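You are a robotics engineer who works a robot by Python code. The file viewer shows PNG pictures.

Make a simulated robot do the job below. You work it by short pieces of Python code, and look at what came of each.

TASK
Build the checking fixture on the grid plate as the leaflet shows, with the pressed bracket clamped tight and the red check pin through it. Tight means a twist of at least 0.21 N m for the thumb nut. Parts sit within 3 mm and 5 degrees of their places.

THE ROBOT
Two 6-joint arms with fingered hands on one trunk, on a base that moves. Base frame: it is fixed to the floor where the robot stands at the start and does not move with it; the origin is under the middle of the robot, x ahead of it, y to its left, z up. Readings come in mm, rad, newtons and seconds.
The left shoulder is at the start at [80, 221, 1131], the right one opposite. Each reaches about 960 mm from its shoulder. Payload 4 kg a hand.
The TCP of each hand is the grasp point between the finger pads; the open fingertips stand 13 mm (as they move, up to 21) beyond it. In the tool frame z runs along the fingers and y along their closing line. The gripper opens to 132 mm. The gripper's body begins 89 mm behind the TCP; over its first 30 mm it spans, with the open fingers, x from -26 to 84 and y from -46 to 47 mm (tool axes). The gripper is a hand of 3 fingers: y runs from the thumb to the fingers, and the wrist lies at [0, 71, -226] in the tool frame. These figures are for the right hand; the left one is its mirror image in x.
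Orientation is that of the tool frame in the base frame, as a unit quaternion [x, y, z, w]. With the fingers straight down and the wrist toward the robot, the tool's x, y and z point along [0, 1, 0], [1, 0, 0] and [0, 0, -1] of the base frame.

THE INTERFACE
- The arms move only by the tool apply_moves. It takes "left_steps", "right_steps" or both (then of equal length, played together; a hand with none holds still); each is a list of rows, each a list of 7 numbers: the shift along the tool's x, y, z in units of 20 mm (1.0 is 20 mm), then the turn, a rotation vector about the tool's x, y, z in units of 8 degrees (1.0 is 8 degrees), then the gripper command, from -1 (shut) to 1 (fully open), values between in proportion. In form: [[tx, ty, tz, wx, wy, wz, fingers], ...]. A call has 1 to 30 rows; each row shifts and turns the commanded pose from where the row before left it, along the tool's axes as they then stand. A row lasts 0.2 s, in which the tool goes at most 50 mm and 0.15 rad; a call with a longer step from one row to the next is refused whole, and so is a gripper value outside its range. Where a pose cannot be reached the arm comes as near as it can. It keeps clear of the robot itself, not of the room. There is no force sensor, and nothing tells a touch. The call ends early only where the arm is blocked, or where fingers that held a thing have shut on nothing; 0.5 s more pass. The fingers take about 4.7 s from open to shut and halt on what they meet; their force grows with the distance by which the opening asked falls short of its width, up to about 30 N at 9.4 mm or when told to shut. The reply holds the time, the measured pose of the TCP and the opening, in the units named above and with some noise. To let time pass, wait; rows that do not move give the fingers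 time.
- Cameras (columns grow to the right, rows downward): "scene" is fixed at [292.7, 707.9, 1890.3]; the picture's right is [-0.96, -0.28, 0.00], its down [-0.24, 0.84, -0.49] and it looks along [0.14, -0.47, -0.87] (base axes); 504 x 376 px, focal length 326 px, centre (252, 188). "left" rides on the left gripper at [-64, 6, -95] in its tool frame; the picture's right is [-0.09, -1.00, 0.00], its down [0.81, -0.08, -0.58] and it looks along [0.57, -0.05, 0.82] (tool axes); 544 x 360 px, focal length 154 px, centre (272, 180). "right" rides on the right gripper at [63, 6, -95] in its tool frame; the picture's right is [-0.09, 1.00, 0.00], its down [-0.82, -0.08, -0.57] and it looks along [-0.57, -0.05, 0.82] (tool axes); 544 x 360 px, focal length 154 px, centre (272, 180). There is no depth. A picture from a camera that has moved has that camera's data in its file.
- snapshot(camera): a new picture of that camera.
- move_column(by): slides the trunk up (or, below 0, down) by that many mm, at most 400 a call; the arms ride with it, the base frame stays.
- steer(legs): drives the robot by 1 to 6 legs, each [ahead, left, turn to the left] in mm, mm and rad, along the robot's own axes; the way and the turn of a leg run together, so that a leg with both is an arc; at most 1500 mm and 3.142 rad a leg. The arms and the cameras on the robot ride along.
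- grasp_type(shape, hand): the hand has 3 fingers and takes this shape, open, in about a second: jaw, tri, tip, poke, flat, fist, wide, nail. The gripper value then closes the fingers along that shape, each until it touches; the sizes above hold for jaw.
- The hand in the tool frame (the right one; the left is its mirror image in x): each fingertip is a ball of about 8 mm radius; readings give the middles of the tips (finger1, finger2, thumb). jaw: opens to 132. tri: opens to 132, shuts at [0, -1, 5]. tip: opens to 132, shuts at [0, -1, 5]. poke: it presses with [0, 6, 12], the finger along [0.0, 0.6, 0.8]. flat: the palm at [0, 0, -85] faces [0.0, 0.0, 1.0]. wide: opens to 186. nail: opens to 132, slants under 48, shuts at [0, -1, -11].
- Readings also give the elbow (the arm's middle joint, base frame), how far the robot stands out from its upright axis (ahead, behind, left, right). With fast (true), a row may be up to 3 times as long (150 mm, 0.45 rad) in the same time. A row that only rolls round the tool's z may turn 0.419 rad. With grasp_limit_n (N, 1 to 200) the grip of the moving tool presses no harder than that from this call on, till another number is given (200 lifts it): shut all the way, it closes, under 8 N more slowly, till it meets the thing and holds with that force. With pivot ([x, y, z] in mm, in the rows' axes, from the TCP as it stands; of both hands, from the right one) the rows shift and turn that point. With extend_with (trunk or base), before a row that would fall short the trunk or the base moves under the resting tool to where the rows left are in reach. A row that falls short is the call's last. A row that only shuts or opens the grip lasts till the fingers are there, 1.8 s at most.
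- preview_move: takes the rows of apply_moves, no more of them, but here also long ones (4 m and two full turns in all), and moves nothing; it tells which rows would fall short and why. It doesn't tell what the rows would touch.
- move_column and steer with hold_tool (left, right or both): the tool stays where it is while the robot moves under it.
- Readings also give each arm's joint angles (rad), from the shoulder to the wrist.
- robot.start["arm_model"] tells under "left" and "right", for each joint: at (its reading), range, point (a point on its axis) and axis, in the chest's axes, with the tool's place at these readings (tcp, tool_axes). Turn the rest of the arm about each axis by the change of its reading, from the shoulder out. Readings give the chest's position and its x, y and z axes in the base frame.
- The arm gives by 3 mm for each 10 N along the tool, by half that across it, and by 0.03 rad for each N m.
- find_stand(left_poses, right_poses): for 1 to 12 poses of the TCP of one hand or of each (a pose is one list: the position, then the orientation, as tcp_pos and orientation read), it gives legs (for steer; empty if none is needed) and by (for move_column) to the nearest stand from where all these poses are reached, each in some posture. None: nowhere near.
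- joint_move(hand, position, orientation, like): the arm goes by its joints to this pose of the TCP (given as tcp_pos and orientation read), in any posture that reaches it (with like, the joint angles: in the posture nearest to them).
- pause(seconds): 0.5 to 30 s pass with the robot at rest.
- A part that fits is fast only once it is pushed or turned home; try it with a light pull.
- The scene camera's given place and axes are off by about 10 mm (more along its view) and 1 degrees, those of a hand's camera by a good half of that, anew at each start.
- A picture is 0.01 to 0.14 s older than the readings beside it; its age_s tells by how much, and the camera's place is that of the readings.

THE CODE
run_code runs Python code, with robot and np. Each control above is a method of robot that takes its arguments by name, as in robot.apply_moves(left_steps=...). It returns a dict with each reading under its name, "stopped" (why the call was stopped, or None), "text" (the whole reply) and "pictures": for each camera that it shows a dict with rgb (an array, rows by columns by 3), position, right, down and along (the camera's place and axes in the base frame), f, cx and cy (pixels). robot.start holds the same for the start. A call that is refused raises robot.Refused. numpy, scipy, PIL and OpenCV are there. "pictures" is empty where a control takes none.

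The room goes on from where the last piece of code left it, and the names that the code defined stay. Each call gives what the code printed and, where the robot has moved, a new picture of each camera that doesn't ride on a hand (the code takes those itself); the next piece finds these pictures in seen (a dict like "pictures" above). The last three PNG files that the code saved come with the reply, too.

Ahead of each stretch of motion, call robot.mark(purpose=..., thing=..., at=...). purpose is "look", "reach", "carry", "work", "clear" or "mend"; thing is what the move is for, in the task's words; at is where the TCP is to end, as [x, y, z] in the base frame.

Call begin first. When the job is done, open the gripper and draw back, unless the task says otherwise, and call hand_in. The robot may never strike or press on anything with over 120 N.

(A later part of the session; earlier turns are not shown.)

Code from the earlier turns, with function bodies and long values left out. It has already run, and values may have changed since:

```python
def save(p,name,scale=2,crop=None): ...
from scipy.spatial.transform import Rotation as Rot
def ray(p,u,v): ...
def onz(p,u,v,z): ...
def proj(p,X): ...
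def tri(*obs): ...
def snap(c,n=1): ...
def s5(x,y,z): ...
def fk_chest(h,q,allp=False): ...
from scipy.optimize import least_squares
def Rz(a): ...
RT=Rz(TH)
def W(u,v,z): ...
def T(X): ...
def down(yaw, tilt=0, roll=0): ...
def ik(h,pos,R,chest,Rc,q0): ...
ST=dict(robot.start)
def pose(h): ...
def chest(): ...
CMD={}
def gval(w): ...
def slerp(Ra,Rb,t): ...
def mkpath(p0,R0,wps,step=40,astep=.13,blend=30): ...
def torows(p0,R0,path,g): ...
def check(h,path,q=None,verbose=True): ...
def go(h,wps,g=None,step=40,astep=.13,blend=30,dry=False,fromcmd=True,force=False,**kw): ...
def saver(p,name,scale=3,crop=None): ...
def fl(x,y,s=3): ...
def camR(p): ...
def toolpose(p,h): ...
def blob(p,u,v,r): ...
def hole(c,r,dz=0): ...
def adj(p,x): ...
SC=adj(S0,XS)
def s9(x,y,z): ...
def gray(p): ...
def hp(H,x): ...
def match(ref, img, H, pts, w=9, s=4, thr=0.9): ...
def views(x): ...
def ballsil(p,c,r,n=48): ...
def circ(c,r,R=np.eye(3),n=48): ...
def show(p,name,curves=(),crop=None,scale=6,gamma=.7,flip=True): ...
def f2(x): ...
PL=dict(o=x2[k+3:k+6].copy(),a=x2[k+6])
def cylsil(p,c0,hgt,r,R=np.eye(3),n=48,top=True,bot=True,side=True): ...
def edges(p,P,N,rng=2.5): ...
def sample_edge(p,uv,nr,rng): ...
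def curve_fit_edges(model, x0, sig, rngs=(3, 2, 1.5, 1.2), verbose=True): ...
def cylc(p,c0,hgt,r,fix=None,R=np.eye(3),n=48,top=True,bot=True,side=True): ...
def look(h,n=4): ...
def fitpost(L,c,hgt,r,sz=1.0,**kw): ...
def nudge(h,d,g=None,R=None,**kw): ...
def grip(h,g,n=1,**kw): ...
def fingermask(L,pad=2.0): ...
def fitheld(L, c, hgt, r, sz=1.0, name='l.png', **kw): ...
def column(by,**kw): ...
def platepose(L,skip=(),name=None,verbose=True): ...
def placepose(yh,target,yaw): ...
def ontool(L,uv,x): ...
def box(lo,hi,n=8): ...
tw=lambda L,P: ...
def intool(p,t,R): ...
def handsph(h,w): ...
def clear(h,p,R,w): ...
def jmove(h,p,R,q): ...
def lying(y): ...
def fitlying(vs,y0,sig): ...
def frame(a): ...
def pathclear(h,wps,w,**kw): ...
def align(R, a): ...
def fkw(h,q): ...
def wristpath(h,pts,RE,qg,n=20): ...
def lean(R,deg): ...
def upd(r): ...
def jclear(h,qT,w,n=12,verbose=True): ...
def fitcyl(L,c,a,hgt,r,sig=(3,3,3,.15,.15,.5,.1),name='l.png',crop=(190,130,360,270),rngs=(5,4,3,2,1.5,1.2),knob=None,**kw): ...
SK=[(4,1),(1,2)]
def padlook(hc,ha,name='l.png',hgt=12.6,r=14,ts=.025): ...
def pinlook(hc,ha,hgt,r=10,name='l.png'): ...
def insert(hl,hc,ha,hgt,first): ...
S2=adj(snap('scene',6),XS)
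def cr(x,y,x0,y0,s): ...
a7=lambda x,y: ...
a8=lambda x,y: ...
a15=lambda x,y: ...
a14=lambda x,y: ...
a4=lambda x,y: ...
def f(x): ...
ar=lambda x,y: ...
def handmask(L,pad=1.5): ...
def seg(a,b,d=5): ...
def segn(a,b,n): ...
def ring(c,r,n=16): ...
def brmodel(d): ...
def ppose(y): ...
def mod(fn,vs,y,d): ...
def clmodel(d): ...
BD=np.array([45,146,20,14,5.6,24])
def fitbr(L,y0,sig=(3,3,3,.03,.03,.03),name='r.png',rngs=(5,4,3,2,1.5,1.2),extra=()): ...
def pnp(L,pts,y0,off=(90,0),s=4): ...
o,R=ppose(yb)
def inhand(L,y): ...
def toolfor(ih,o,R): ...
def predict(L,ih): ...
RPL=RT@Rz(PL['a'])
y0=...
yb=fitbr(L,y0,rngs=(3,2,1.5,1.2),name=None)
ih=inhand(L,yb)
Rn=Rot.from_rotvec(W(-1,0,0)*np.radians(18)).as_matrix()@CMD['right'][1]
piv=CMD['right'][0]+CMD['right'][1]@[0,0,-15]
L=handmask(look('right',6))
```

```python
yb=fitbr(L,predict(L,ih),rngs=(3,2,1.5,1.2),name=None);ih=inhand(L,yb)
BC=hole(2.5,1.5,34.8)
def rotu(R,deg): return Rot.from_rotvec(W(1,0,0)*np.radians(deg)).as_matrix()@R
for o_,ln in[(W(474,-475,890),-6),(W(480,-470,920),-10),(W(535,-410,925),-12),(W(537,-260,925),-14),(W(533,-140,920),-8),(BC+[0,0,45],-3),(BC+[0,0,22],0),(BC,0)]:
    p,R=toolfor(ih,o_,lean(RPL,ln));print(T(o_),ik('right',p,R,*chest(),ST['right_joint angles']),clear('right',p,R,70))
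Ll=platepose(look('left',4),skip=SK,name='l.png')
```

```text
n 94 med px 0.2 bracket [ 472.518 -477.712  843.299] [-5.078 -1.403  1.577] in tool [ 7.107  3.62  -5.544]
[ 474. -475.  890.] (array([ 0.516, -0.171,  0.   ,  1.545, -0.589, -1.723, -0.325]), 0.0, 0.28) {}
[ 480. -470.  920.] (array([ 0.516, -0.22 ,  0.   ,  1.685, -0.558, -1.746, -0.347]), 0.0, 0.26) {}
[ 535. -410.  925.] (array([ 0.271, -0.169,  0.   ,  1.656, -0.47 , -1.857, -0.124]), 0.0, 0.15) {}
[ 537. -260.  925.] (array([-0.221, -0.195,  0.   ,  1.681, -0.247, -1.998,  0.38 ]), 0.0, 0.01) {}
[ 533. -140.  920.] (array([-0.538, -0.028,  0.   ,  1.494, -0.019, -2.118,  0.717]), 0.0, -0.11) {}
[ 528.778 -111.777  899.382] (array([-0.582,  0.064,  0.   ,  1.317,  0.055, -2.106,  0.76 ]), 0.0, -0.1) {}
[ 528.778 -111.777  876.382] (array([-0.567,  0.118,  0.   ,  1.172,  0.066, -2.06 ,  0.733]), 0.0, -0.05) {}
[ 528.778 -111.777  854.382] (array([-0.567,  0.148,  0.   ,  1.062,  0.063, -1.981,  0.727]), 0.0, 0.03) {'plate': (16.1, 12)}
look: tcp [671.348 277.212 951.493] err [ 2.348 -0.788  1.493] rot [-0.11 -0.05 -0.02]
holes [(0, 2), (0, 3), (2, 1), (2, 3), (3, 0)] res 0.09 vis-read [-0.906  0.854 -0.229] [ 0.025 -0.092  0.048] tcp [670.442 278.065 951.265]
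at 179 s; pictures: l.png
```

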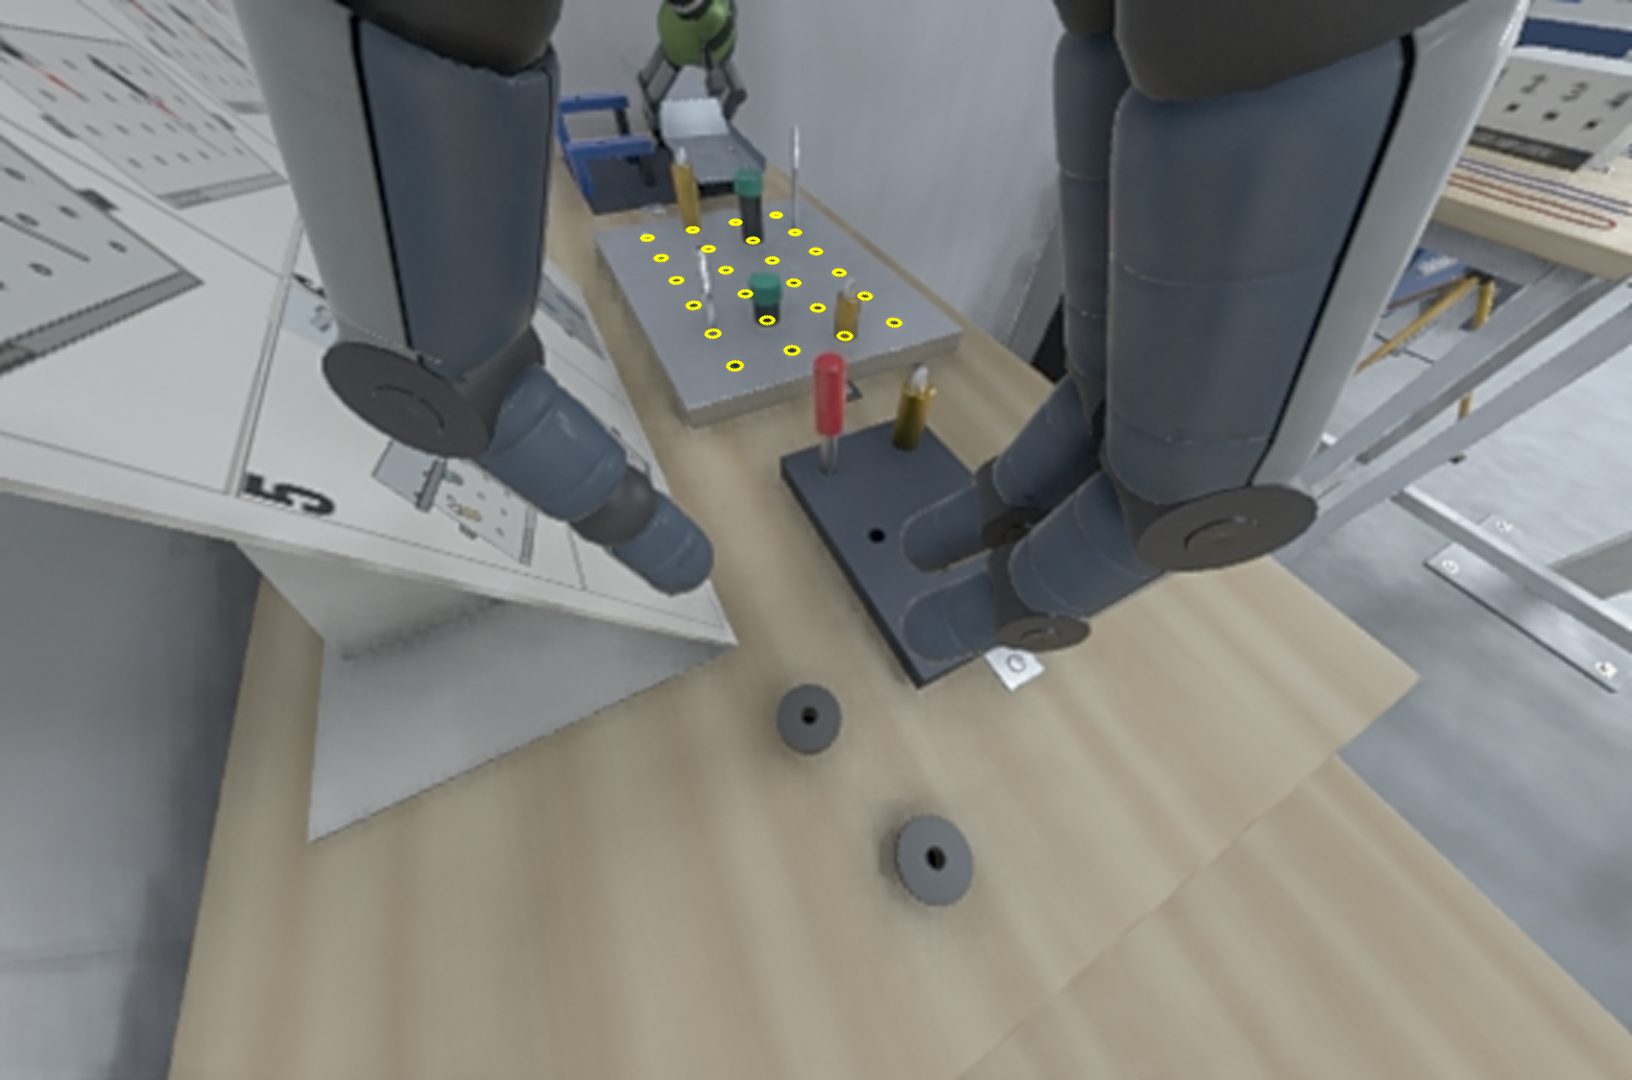

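```python
c,Rc=chest()
print('leg',T(onz(SC,237,269,0)),'base',T(onz(S2,258,228,220)),T(onz(S2,268,248,220)),T(onz(S2,290,184,220)))
PS=[('right','pre45',*toolfor(ih,BC+[0,0,45],lean(RPL,-3))),('right','pre22',*toolfor(ih,BC+[0,0,22],RPL)),('right','seat',*toolfor(ih,BC,RPL)),
('right','c1',W(595,-433,850),down(0)),('right','c1p',W(595,-36,870),down(0)),('right','c2',W(595,-520,874),down(0)),('right','c2p',W(460,-188,940),down(180)),('right','c2b',W(595,-520,874),down(180)),('right','c2pb',W(460,-188,940),down(0)),('left','n2',W(646,351,815),down(-120)),('left','n1',W(668,279,815),down(-120)),('left','s1',W(602,-36,880),down(60)),('left','s2',W(454,-188,905),down(30))]
for du,dv in[(-100,0),(-130,0),(-100,-60),(-40,100),(-80,100),(-70,150),(-90,180)]:
    print(du,dv,end=': ')
    for h,n,p,R in PS:
        q,e,m=ik(h,p,R,c+W(du,dv,0),Rc,[0,.3,0,1.1,0,-1.5,2.3 if n[0]=='n' else 0]);print(f'{n}:{m}'+('X' if e>.003 else ''),end='  ')
    print()
```

```text
leg [388.809 367.302   0.   ] base [391.706 163.116 220.   ] [281.485 225.174 220.   ] [ 402.429 -180.59   220.   ]
-100 0: pre45:-0.01  pre22:0.08  seat:0.22  c1:0.18X  c1p:0.85  c2:0.18X  c2p:0.2  c2b:0.79  c2pb:0.4  n2:0.41  n1:0.44  s1:0.18X  s2:0.23  
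-130 0: pre45:0.06  pre22:0.21  seat:0.18X  c1:0.18X  c1p:0.75  c2:0.18X  c2p:0.22  c2b:0.57  c2pb:0.4  n2:0.18X  n1:0.18X  s1:0.18X  s2:0.18X  
-100 -60: pre45:0.06  pre22:0.24  seat:0.18X  c1:0.53  c1p:0.81  c2:0.4  c2p:0.1  c2b:0.87  c2pb:0.52  n2:0.18X  n1:0.18X  s1:0.18X  s2:0.02  
-40 100: pre45:-0.09  pre22:-0.05  seat:0.03  c1:0.18X  c1p:0.66  c2:0.18X  c2p:0.4  c2b:0.78  c2pb:0.17  n2:0.99  n1:0.83  s1:0.18X  s2:0.18X  
-80 100: pre45:-0.06  pre22:-0.01  seat:0.08  c1:0.18X  c1p:0.68  c2:0.18X  c2p:0.39  c2b:0.49  c2pb:0.19  n2:0.81  n1:0.73  s1:0.18X  s2:0.18X  
-70 150: pre45:-0.05  pre22:-0.01  seat:0.07  c1:0.18X  c1p:0.6  c2:0.18X  c2p:0.51  c2b:0.18X  c2pb:0.1  n2:0.9  n1:0.72  s1:0.18X  s2:0.18X  
-90 180: pre45:-0.02  pre22:0.03  seat:0.11  c1:0.18X  c1p:0.57  c2:0.18X  c2p:0.56  c2b:0.18X  c2pb:0.07  n2:0.8  n1:0.63  s1:0.18X  s2:0.18X
at 179 s; pictures: none, as the robot has not moved
```

```python
du,dv=-98,-30
for h,n,p,R in PS[:3]+[('right','c1b',W(595,-433,850),down(180)),('right','c1pb',W(595,-36,905),down(180)),('right','c1pb',W(595,-36,865),down(180))]:
    print(n,ik(h,p,R,c+W(du,dv,0),Rc,[0,.3,0,1.1,0,-1.5,0]))
wp=[toolfor(ih,o_,lean(RPL,ln)) for o_,ln in[(W(470,-477,865),-2),(W(474,-472,915),-8),(W(535,-430,925),-10)]]
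robot.mark(purpose='carry',thing='pressed bracket',at=toolfor(ih,BC,RPL)[0].tolist())
r=go('right',wp,step=18,astep=.06,blend=20);assert not r['stopped']
def steer(a,l,hold=None):
    kw={'hold_tool':hold} if hold else {}
    r=upd(robot.steer(legs=[[a,l,0]],**kw))
    for h in['left','right']:
        CMD.pop(h,None);L=look(h,1);CMD[h]=(L['tcp'],L['R'])
    print(T(chest()[0]),ST['robot x, y, heading'],[T(CMD[h][0]) for h in CMD],ST['time']);return r
r=steer(du,dv,'right')
L=handmask(look('right',6));print(L['tips']);yb=fitbr(L,predict(L,ih),rngs=(3,2,1.5,1.2))
```

```text
pre45 (array([-0.524,  0.384,  0.   ,  0.877,  0.01 , -1.988,  0.692]), 0.0, 0.02)
pre22 (array([-0.513,  0.491,  0.   ,  0.616,  0.022, -1.88 ,  0.67 ]), 0.0, 0.13)
seat (array([-0.513,  0.662,  0.   ,  0.211,  0.021, -1.645,  0.664]), 0.003, 0.18)
c1b (array([ 0.203,  0.296,  0.   ,  0.91 , -0.756, -1.164, -1.481]), 0.0, 0.84)
c1pb (array([-0.607,  0.545,  0.   ,  0.687, -0.561, -1.661, -0.895]), 0.0, 0.35)
c1pb (array([-0.606,  0.728,  0.   ,  0.211, -0.567, -1.404, -0.737]), 0.017, 0.18)
right at [ 532.787 -438.735  922.   ] err [ 0.88   0.046 -0.228] rot err [-0.14  0.09  0.09] w 65.4 t 181.8
[  80.605  -43.984 1579.9  ] [56.7, -69.4, -0.355] [array([575.438, 248.698, 950.634]), array([ 534.268, -437.19 ,  922.959])] 184.5
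look: tcp [ 534.268 -437.19   922.959] err [0. 0. 0.] rot [-0.  0. -0.]
[[ 11.8  43.1   5.2]
 [-11.1  42.2   4.1]
 [  0.1 -40.5   2.5]]
  n 76 med px 0.27 bracket [ 537.423 -427.876  925.717] [ 0.42  -9.896  0.662] in tool [ 7.577  3.677 -5.776]
at 185 s; pictures: scene, r.png
```

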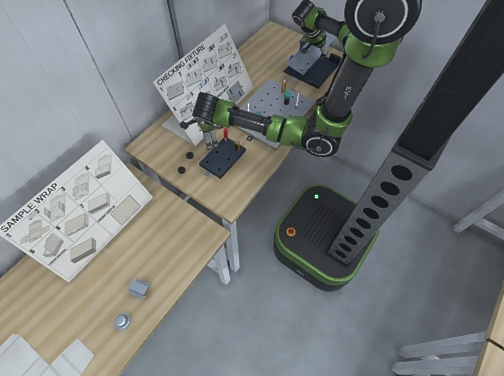

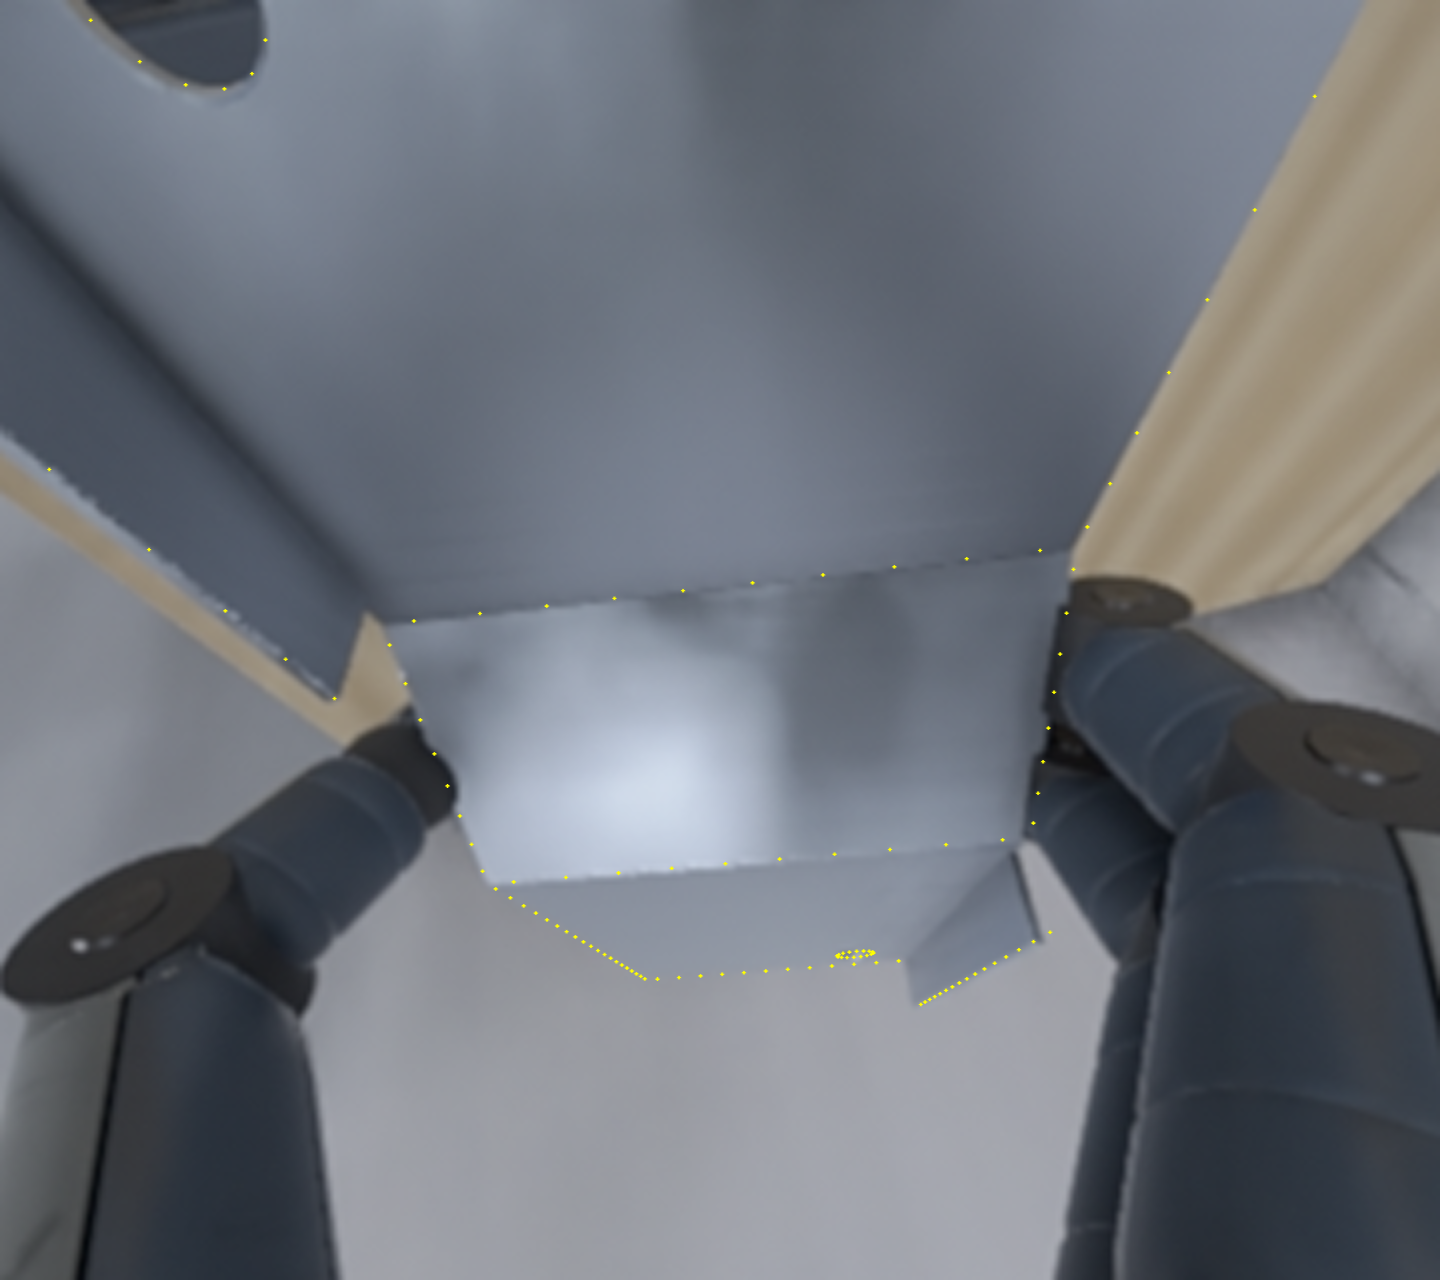

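```python
wp=[toolfor(ih,o_,lean(RPL,ln)) for o_,ln in[(W(538,-260,922),-13),(W(536,-135,915),-9),(BC+W(2,0,45),-5),(BC+[0,0,30],0),(BC+[0,0,22],0)]]
print(pathclear('right',wp,70,blend=10));go('right',wp,blend=10,dry=True)
r=go('right',wp,step=20,astep=.05,blend=10);assert not r['stopped']
L=handmask(look('right',6));print(ST['right_joint angles'],ST['chest position']);yb=fitbr(L,predict(L,ih),rngs=(3,2,1.5,1.2),name=None)
print('target',T(BC),np.degrees(PL['a']))
allh=np.vstack([circ(hole(c_,r_),5.5,n=16)[0] for c_ in range(6) for r_ in (0,3)])
show(L,'r.png',[mod(brmodel,[L],yb,BD)[0][1],allh],None,3,flip=False,gamma=.8)
Ll=platepose(look('left',6),skip=SK)
show(Ll,'l.png',[mod(brmodel,[Ll],yb,BD)[0][1]],(150,0,310,150),8)
```

```text
{'p2': (24.3, 12), 's2': (12.7, 28), 'bt': (14.9, 24)}
plan 9 rows; margin -0.02 err 0 q [-0.51   0.462  0.     0.669  0.019 -1.903  0.667]
right hand would fall short: row 6 (row 6: joint 5 at its end (1 is at the shoulder); short by 10.0 mm and 0.017 rad; another posture of the arm reaches the last pose; with extend_with the robot looks for a place from which the rows are in reach)
right fingertips at the last pose, as now bent (base frame): [[495.0, -300.0, 866.0], [486.0, -319.0, 877.0], [412.0, -281.0, 870.0]]
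Traceback (most recent call last):
  File "code96", line 4, in <module>
    r=go('right',wp,step=20,astep=.05,blend=10);assert not r['stopped']
  File "code7", line 44, in go
    if not force: assert w>0.02 and e<.01,(w,e,q)
                         ^^^^^^^^^^^^^^^^
AssertionError: (-0.02, 0, array([-0.51 ,  0.462,  0.   ,  0.669,  0.019, -1.903,  0.667]))
at 185 s; pictures: scene
```

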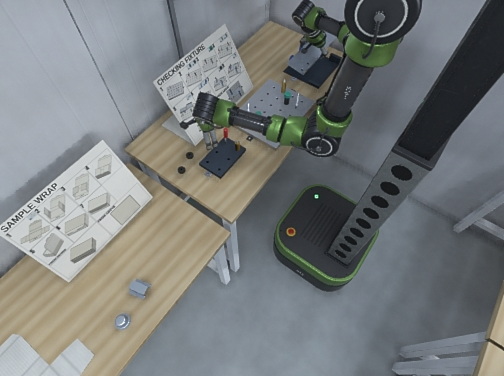

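```python
wp=[toolfor(ih,o_,lean(RPL,ln)) for o_,ln in[(W(538,-260,916),-15),(W(536,-135,910),-12),(BC+W(2,0,42),-7),(BC+[0,0,28],-1.5),(BC+[0,0,21],0)]]
print(pathclear('right',wp,70,blend=10));go('right',wp,blend=10,dry=True)
r=go('right',wp,step=20,astep=.05,blend=10);assert not r['stopped']
L=handmask(look('right',6));print(ST['right_joint angles'],ST['chest position']);yb=fitbr(L,predict(L,ih),rngs=(3,2,1.5,1.2),name=None)
print('target',T(BC),np.degrees(PL['a']))
allh=np.vstack([circ(hole(c_,r_),5.5,n=16)[0] for c_ in range(6) for r_ in (0,3)])
show(L,'r.png',[mod(brmodel,[L],yb,BD)[0][1],allh],None,3,flip=False,gamma=.8)
Ll=platepose(look('left',6),skip=SK)
show(Ll,'l.png',[mod(brmodel,[Ll],yb,BD)[0][1]],(150,0,310,150),8)
```

```text
{'p2': (20.7, 12), 's2': (9.1, 29), 'bt': (7.5, 24)}
plan 9 rows; margin 0.03 err 0 q [-0.51   0.465  0.     0.661  0.019 -1.897  0.667]
every row is in reach
right fingertips at the last pose, as now bent (base frame): [[495.0, -300.0, 865.0], [486.0, -319.0, 876.0], [412.0, -281.0, 869.0]]
right at [ 524.841 -118.968  873.5  ] err [-0.41   1.589  0.311] rot err [0.19 0.01 0.18] w 65.6 t 189.2
look: tcp [ 525.502 -118.221  874.597] err [0.251 2.337 1.409] rot [0.08 0.12 0.24]
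[-0.513, 0.452, 0.0, 0.691, 0.023, -1.913, 0.667] [60.5, -69.7, 1580.0]
  n 81 med px 0.25 bracket [ 528.738 -109.019  876.572] [ 0.998 -0.689  0.701] in tool [ 7.571  3.358 -5.519]
target [ 528.778 -111.777  854.382] 0.5795576838678774
look: tcp [575.269 248.912 952.04 ] err [-0.169  0.214  1.406] rot [-0.12 -0.03 -0.09]
holes [(0, 0), (0, 2), (1, 0)] res 0.11 vis-read [-0.923  0.236 -1.268] [ 0.052 -0.079 -0.04 ] tcp [574.346 249.148 950.772]
at 189 s; pictures: scene, r.png, l.png
```

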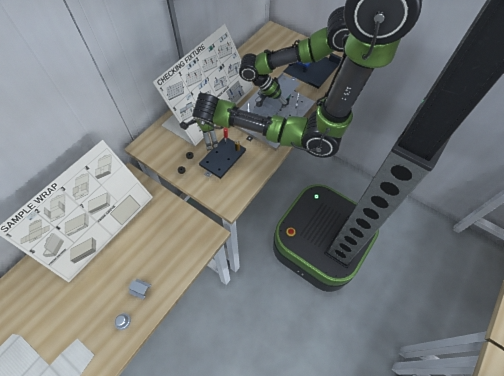

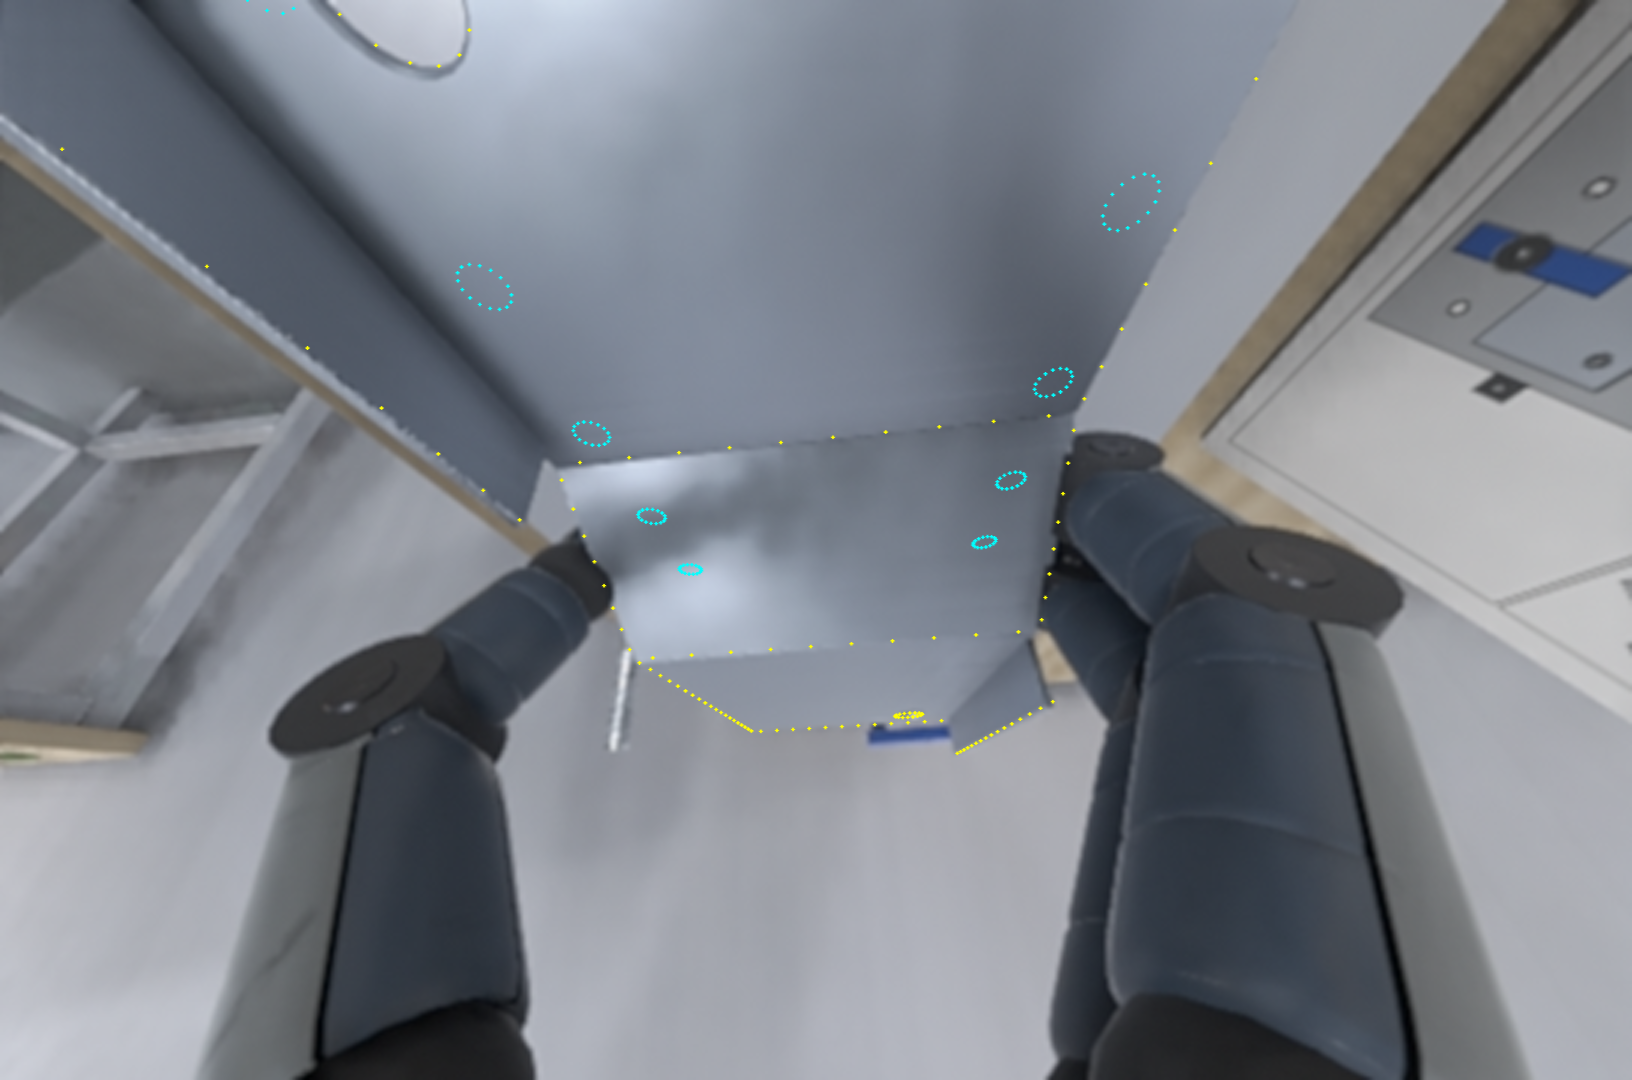

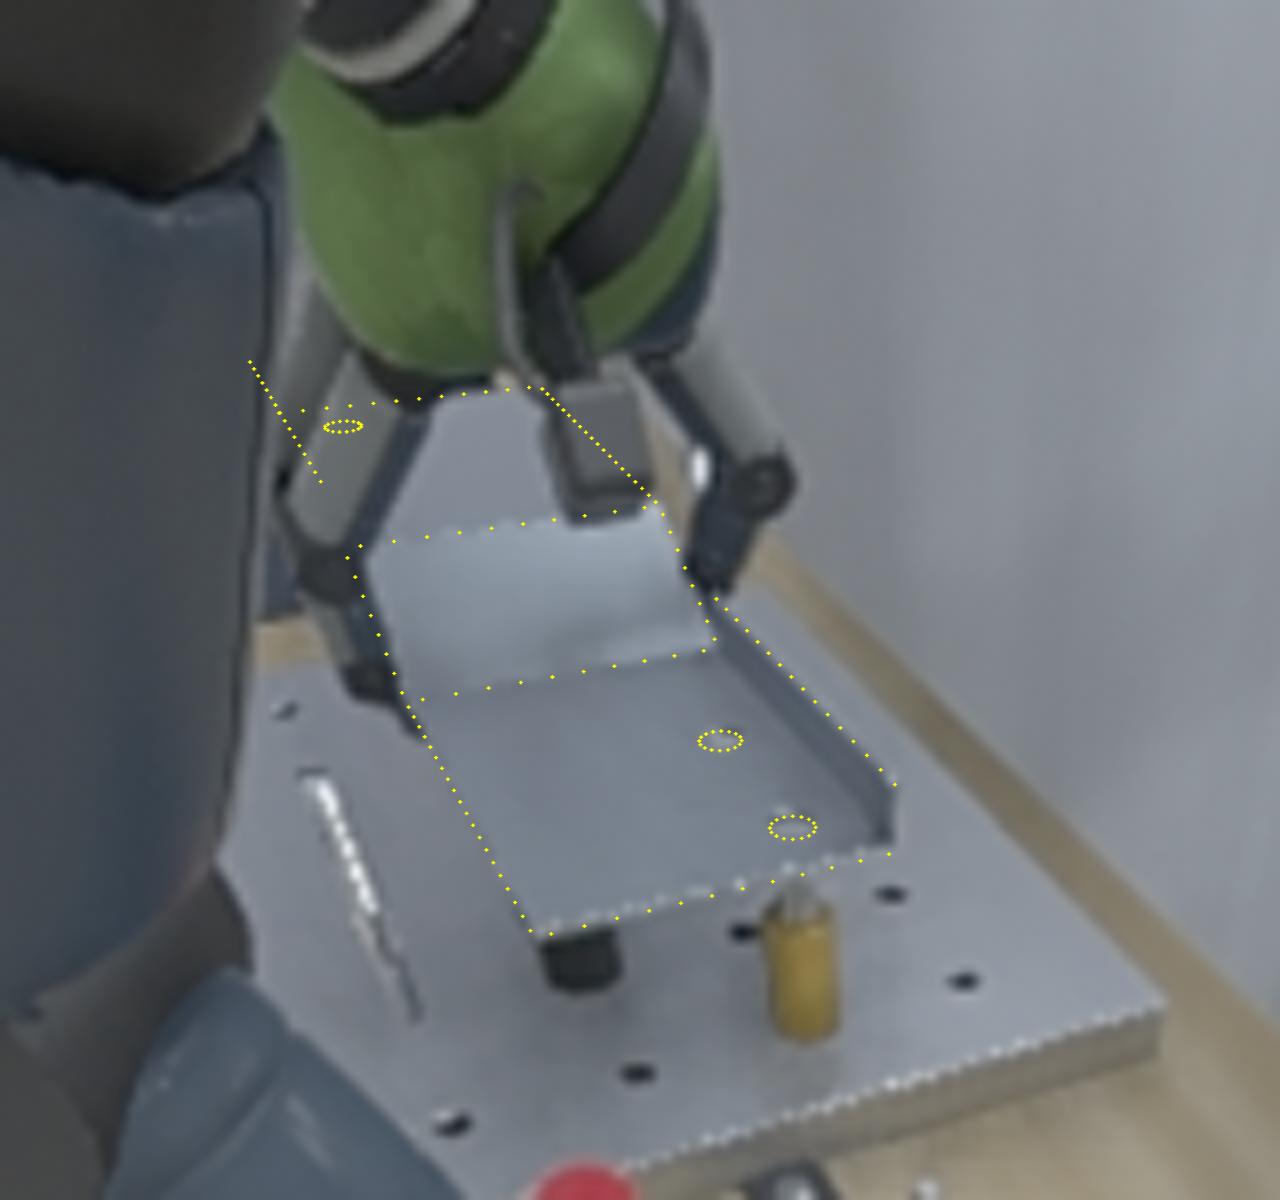

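```python
ih=inhand(L,yb);o,R=ppose(yb)
dR=RPL@R.T
pc_,Rc0=CMD['right'];oc=pc_+Rc0@ih[0]
go('right',[(oc+W(0,-2,-3)-dR@Rc0@ih[0],dR@Rc0)])
def brcheck(name='l.png'):
    global yb,L,Ll
    L=handmask(look('right',4));yb=fitbr(L,predict(L,ih),rngs=(4,3,2,1.5,1.2),name=None)
    Ll=handmask(platepose(look('left',6),skip=SK,verbose=False))
    y2=fitbr(Ll,yb,sig=(2,2,2,.004,.004,.004),rngs=(1.5,1.2),name=None)
    o,R=ppose(yb);print('h0',T(o+R@[-25,125,0]-hole(0,1,34)),'h2',T(o+R@[25,-125,24]-hole(5,2,58)))
    show(Ll,name,[],(180,30,310,150),8)
brcheck()
```

```text
right at [ 526.073 -123.522  871.9  ] err [ 0.864 -0.938  1.511] rot err [0.04 0.11 0.14] w 65.6 t 189.8
look: tcp [ 526.493 -121.657  870.458] err [1.284 0.926 0.069] rot [0.08 0.11 0.4 ]
  n 73 med px 0.2 bracket [ 529.581 -112.515  872.221] [-0.025 -0.213  0.639] in tool [ 7.489  3.193 -5.471]
look: tcp [575.729 249.082 951.944] err [0.291 0.384 1.31 ] rot [-0.13 -0.03 -0.09]
  n 113 med px 0.35 bracket [ 528.265 -113.962  873.164] [-0.264 -0.283  0.731] in tool [ 332.223 -155.005   75.773]
h0 [ 0.674 -0.766 18.489] h2 [ 0.843 -0.701 18.79 ]
at 190 s; pictures: scene, l.png
```

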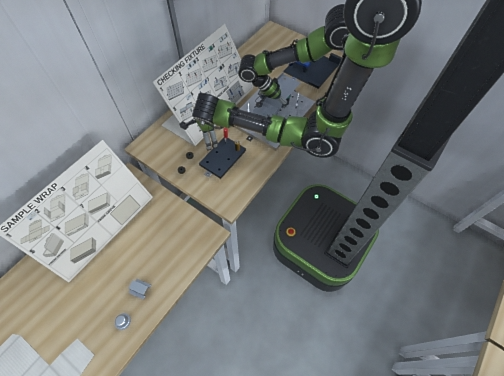

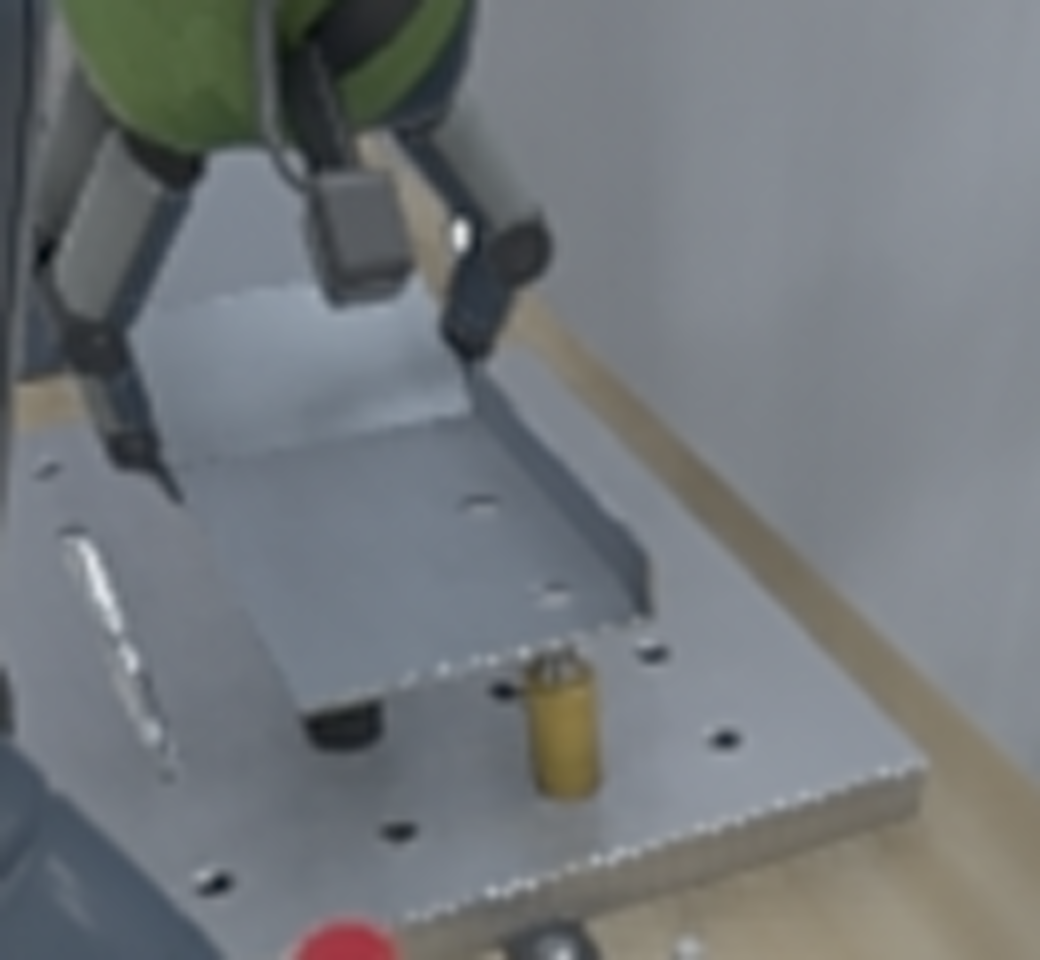

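```python
import inspect
robot.mark(purpose='carry',thing='pressed bracket',at=list(CMD['right'][0]+[0,0,-18.5]))
r=column(-8); print(T(pose('right')[0]),ST['right_width'])
brcheck()
```

```text
[ 525.748 -122.044  864.9  ] 65.6
look: tcp [ 525.771 -121.906  862.916] err [0.561 0.678 0.527] rot [0.05 0.06 0.15]
  n 89 med px 0.31 bracket [ 529.394 -112.38   864.997] [0.206 0.411 0.726] in tool [ 7.711  3.697 -5.922]
look: tcp [575.167 249.316 943.468] err [-0.272  0.618  0.834] rot [-0.05 -0.02 -0.07]
  n 113 med px 0.33 bracket [ 528.252 -114.064  864.597] [-0.078  0.174  0.698] in tool [ 332.268 -154.53    76.146]
h0 [ 0.298 -0.671 12.049] h2 [ 1.106 -0.619 10.781]
at 191 s; pictures: scene, l.png
```

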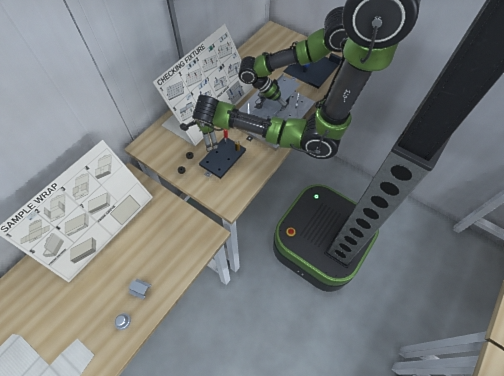

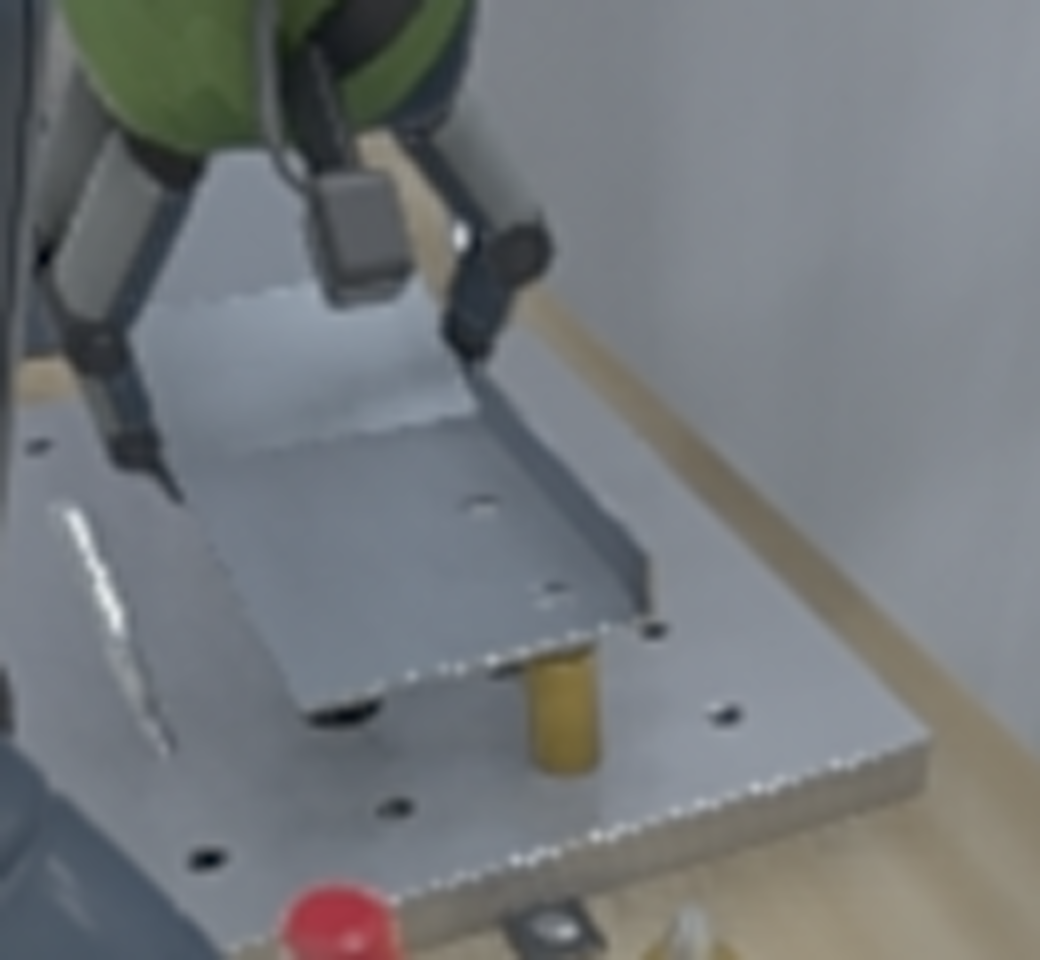

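```python
r=column(-10); print(T(pose('right')[0]),ST['right_width'])
brcheck()
show(L,'r.png',[],(90,0,450,320),4,flip=False,gamma=.8)
```

```text
[ 525.757 -122.36   852.7  ] 65.6
look: tcp [ 526.709 -120.898  853.049] err [1.5   1.686 0.66 ] rot [0.02 0.02 0.2 ]
  n 90 med px 0.36 bracket [ 530.461 -111.491  855.229] [-0.179  0.689  0.557] in tool [ 7.557  3.838 -5.956]
look: tcp [575.965 249.057 934.684] err [0.526 0.359 2.051] rot [-0.12 -0.13 -0.03]
  n 103 med px 0.2 bracket [ 528.385 -114.94   855.254] [-0.543  0.567  0.469] in tool [ 333.015 -155.258   75.857]
h0 [1.73  0.296 1.564] h2 [1.923 0.353 1.729]
at 191 s; pictures: scene, l.png, r.png
```

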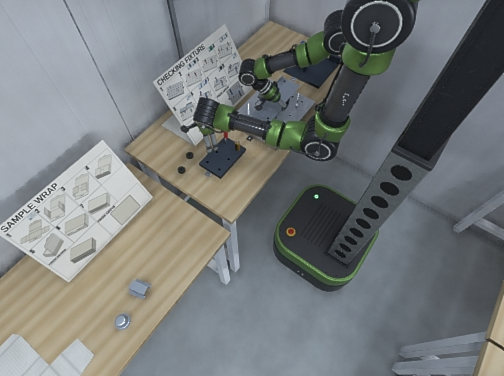

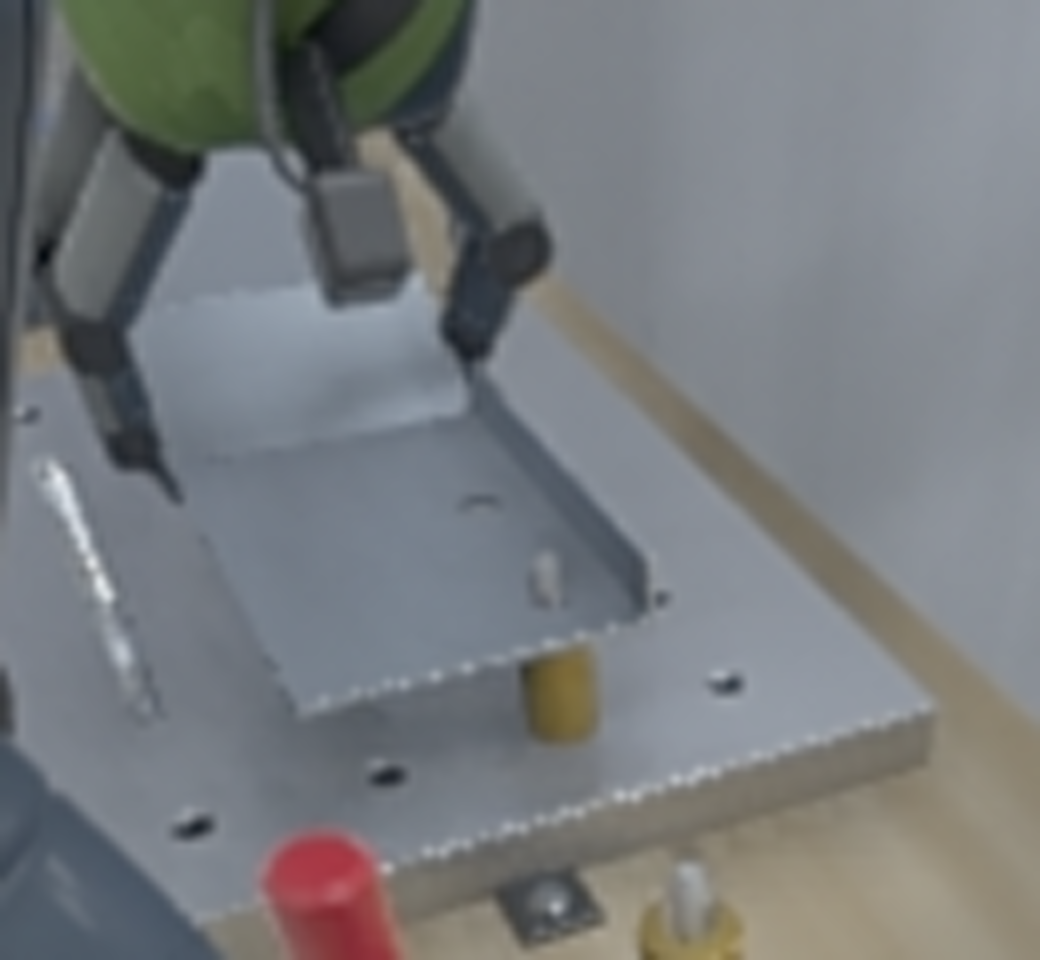

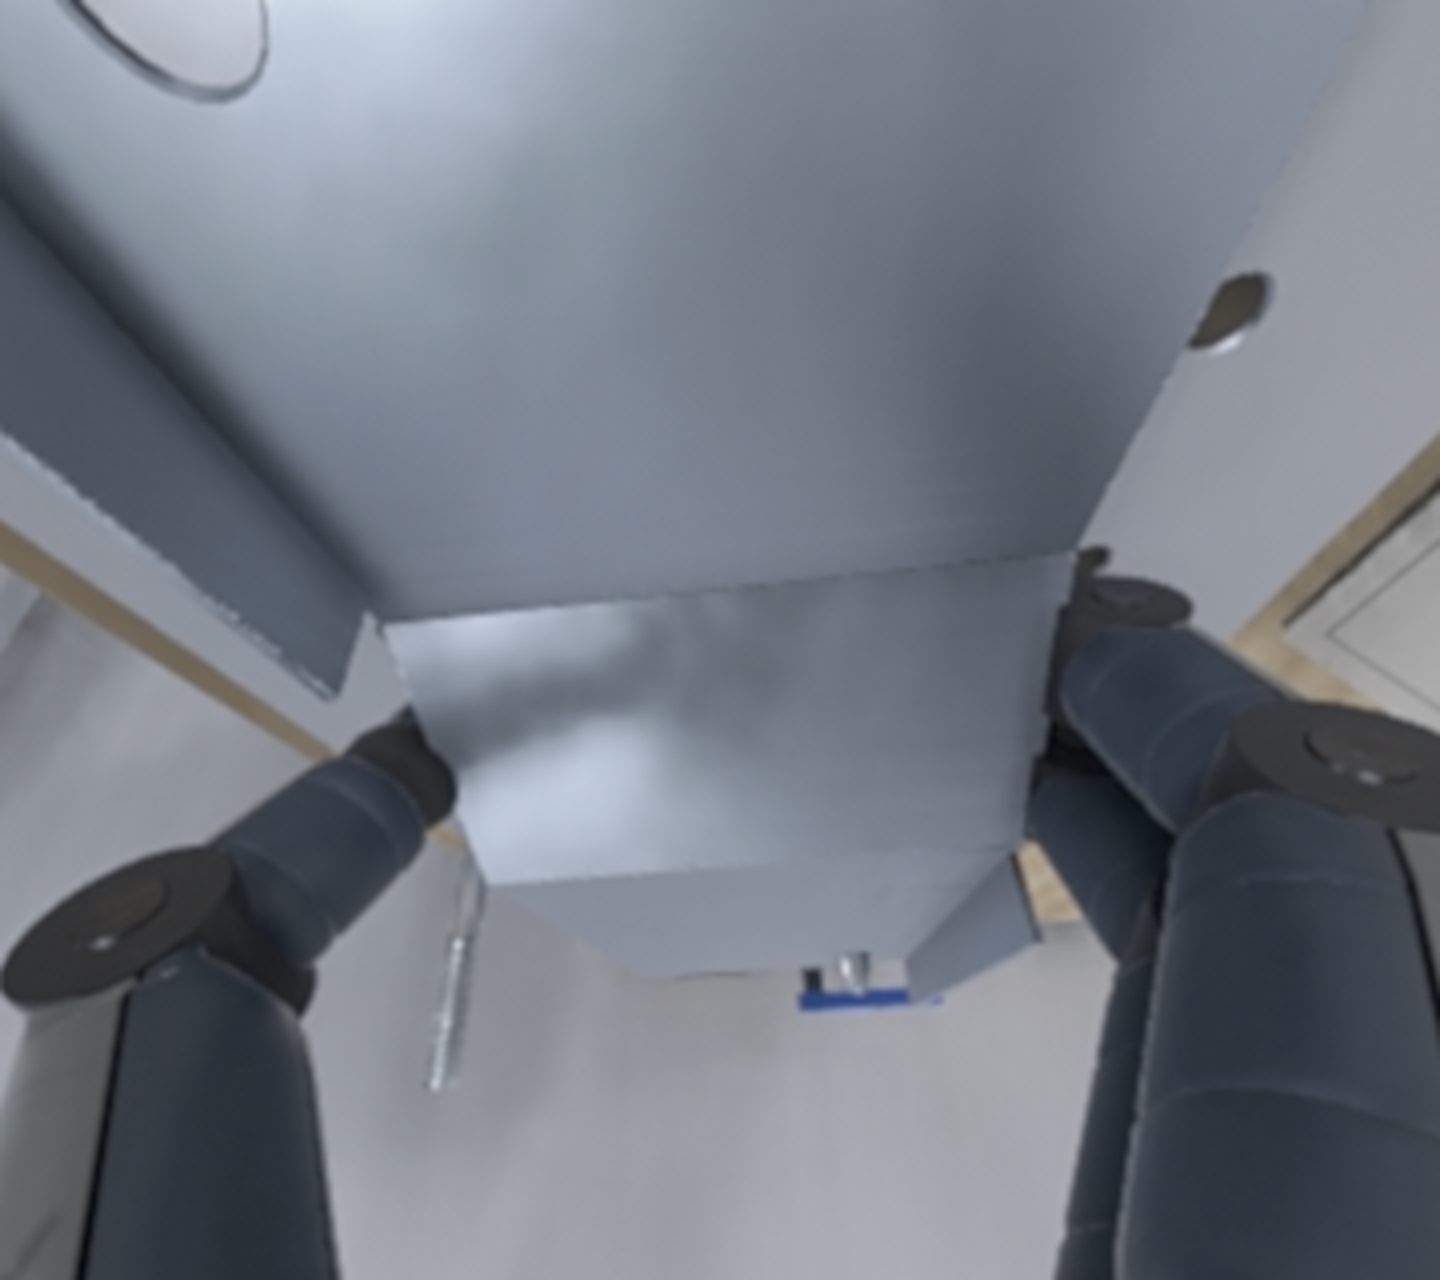

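```python
robot.mark(purpose='clear',thing='pressed bracket',at=list(CMD['right'][0]))
r=grip('right',gval(106))
brcheck()
show(L,'r.png',[],(90,0,450,320),4,flip=False,gamma=.8)
print(ST['right_joints'] if 'right_joints' in ST else [k for k in ST])
```

```text
w 105.8 [[12.3, 61.6, 5.3], [-12.7, 60.8, 5.0], [0.3, -63.1, 3.6]] t 192.6
look: tcp [ 526.558 -121.059  853.083] err [1.349 1.524 0.694] rot [ 0.06 -0.    0.25]
  n 95 med px 0.27 bracket [ 529.618 -111.951  854.982] [-0.047 -0.037  0.535] in tool [ 7.408  3.147 -5.58 ]
look: tcp [575.71  248.855 934.589] err [0.272 0.157 1.956] rot [-0.13 -0.13 -0.03]
  n 111 med px 0.27 bracket [ 528.14  -113.603  855.609] [-0.365 -0.012  0.425] in tool [ 332.137 -154.67    75.711]
h0 [ 0.937 -0.154  1.282] h2 [ 0.727 -0.175  1.519]
['stopped', 'text', 'time', 'left_tcp_pos', 'left_orientation', 'left_width', 'left_shape', 'left_fingertips', 'left_joint angles', 'left_elbow', 'right_tcp_pos', 'right_orientation', 'right_width', 'right_shape', 'right_fingertips', 'right_joint angles', 'right_elbow', 'trunk travel left (down, up)', 'robot x, y, heading', 'stands out', 'chest position', 'chest axes', 'pictures', 'arm_model', "left joints allow a turn about the tool's z of", 'stopped in row 8 (left hand)', 'left hand out of reach, approached as far as the arm can', "right joints allow a turn about the tool's z of"]
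at 193 s; pictures: scene, l.png, r.png
```

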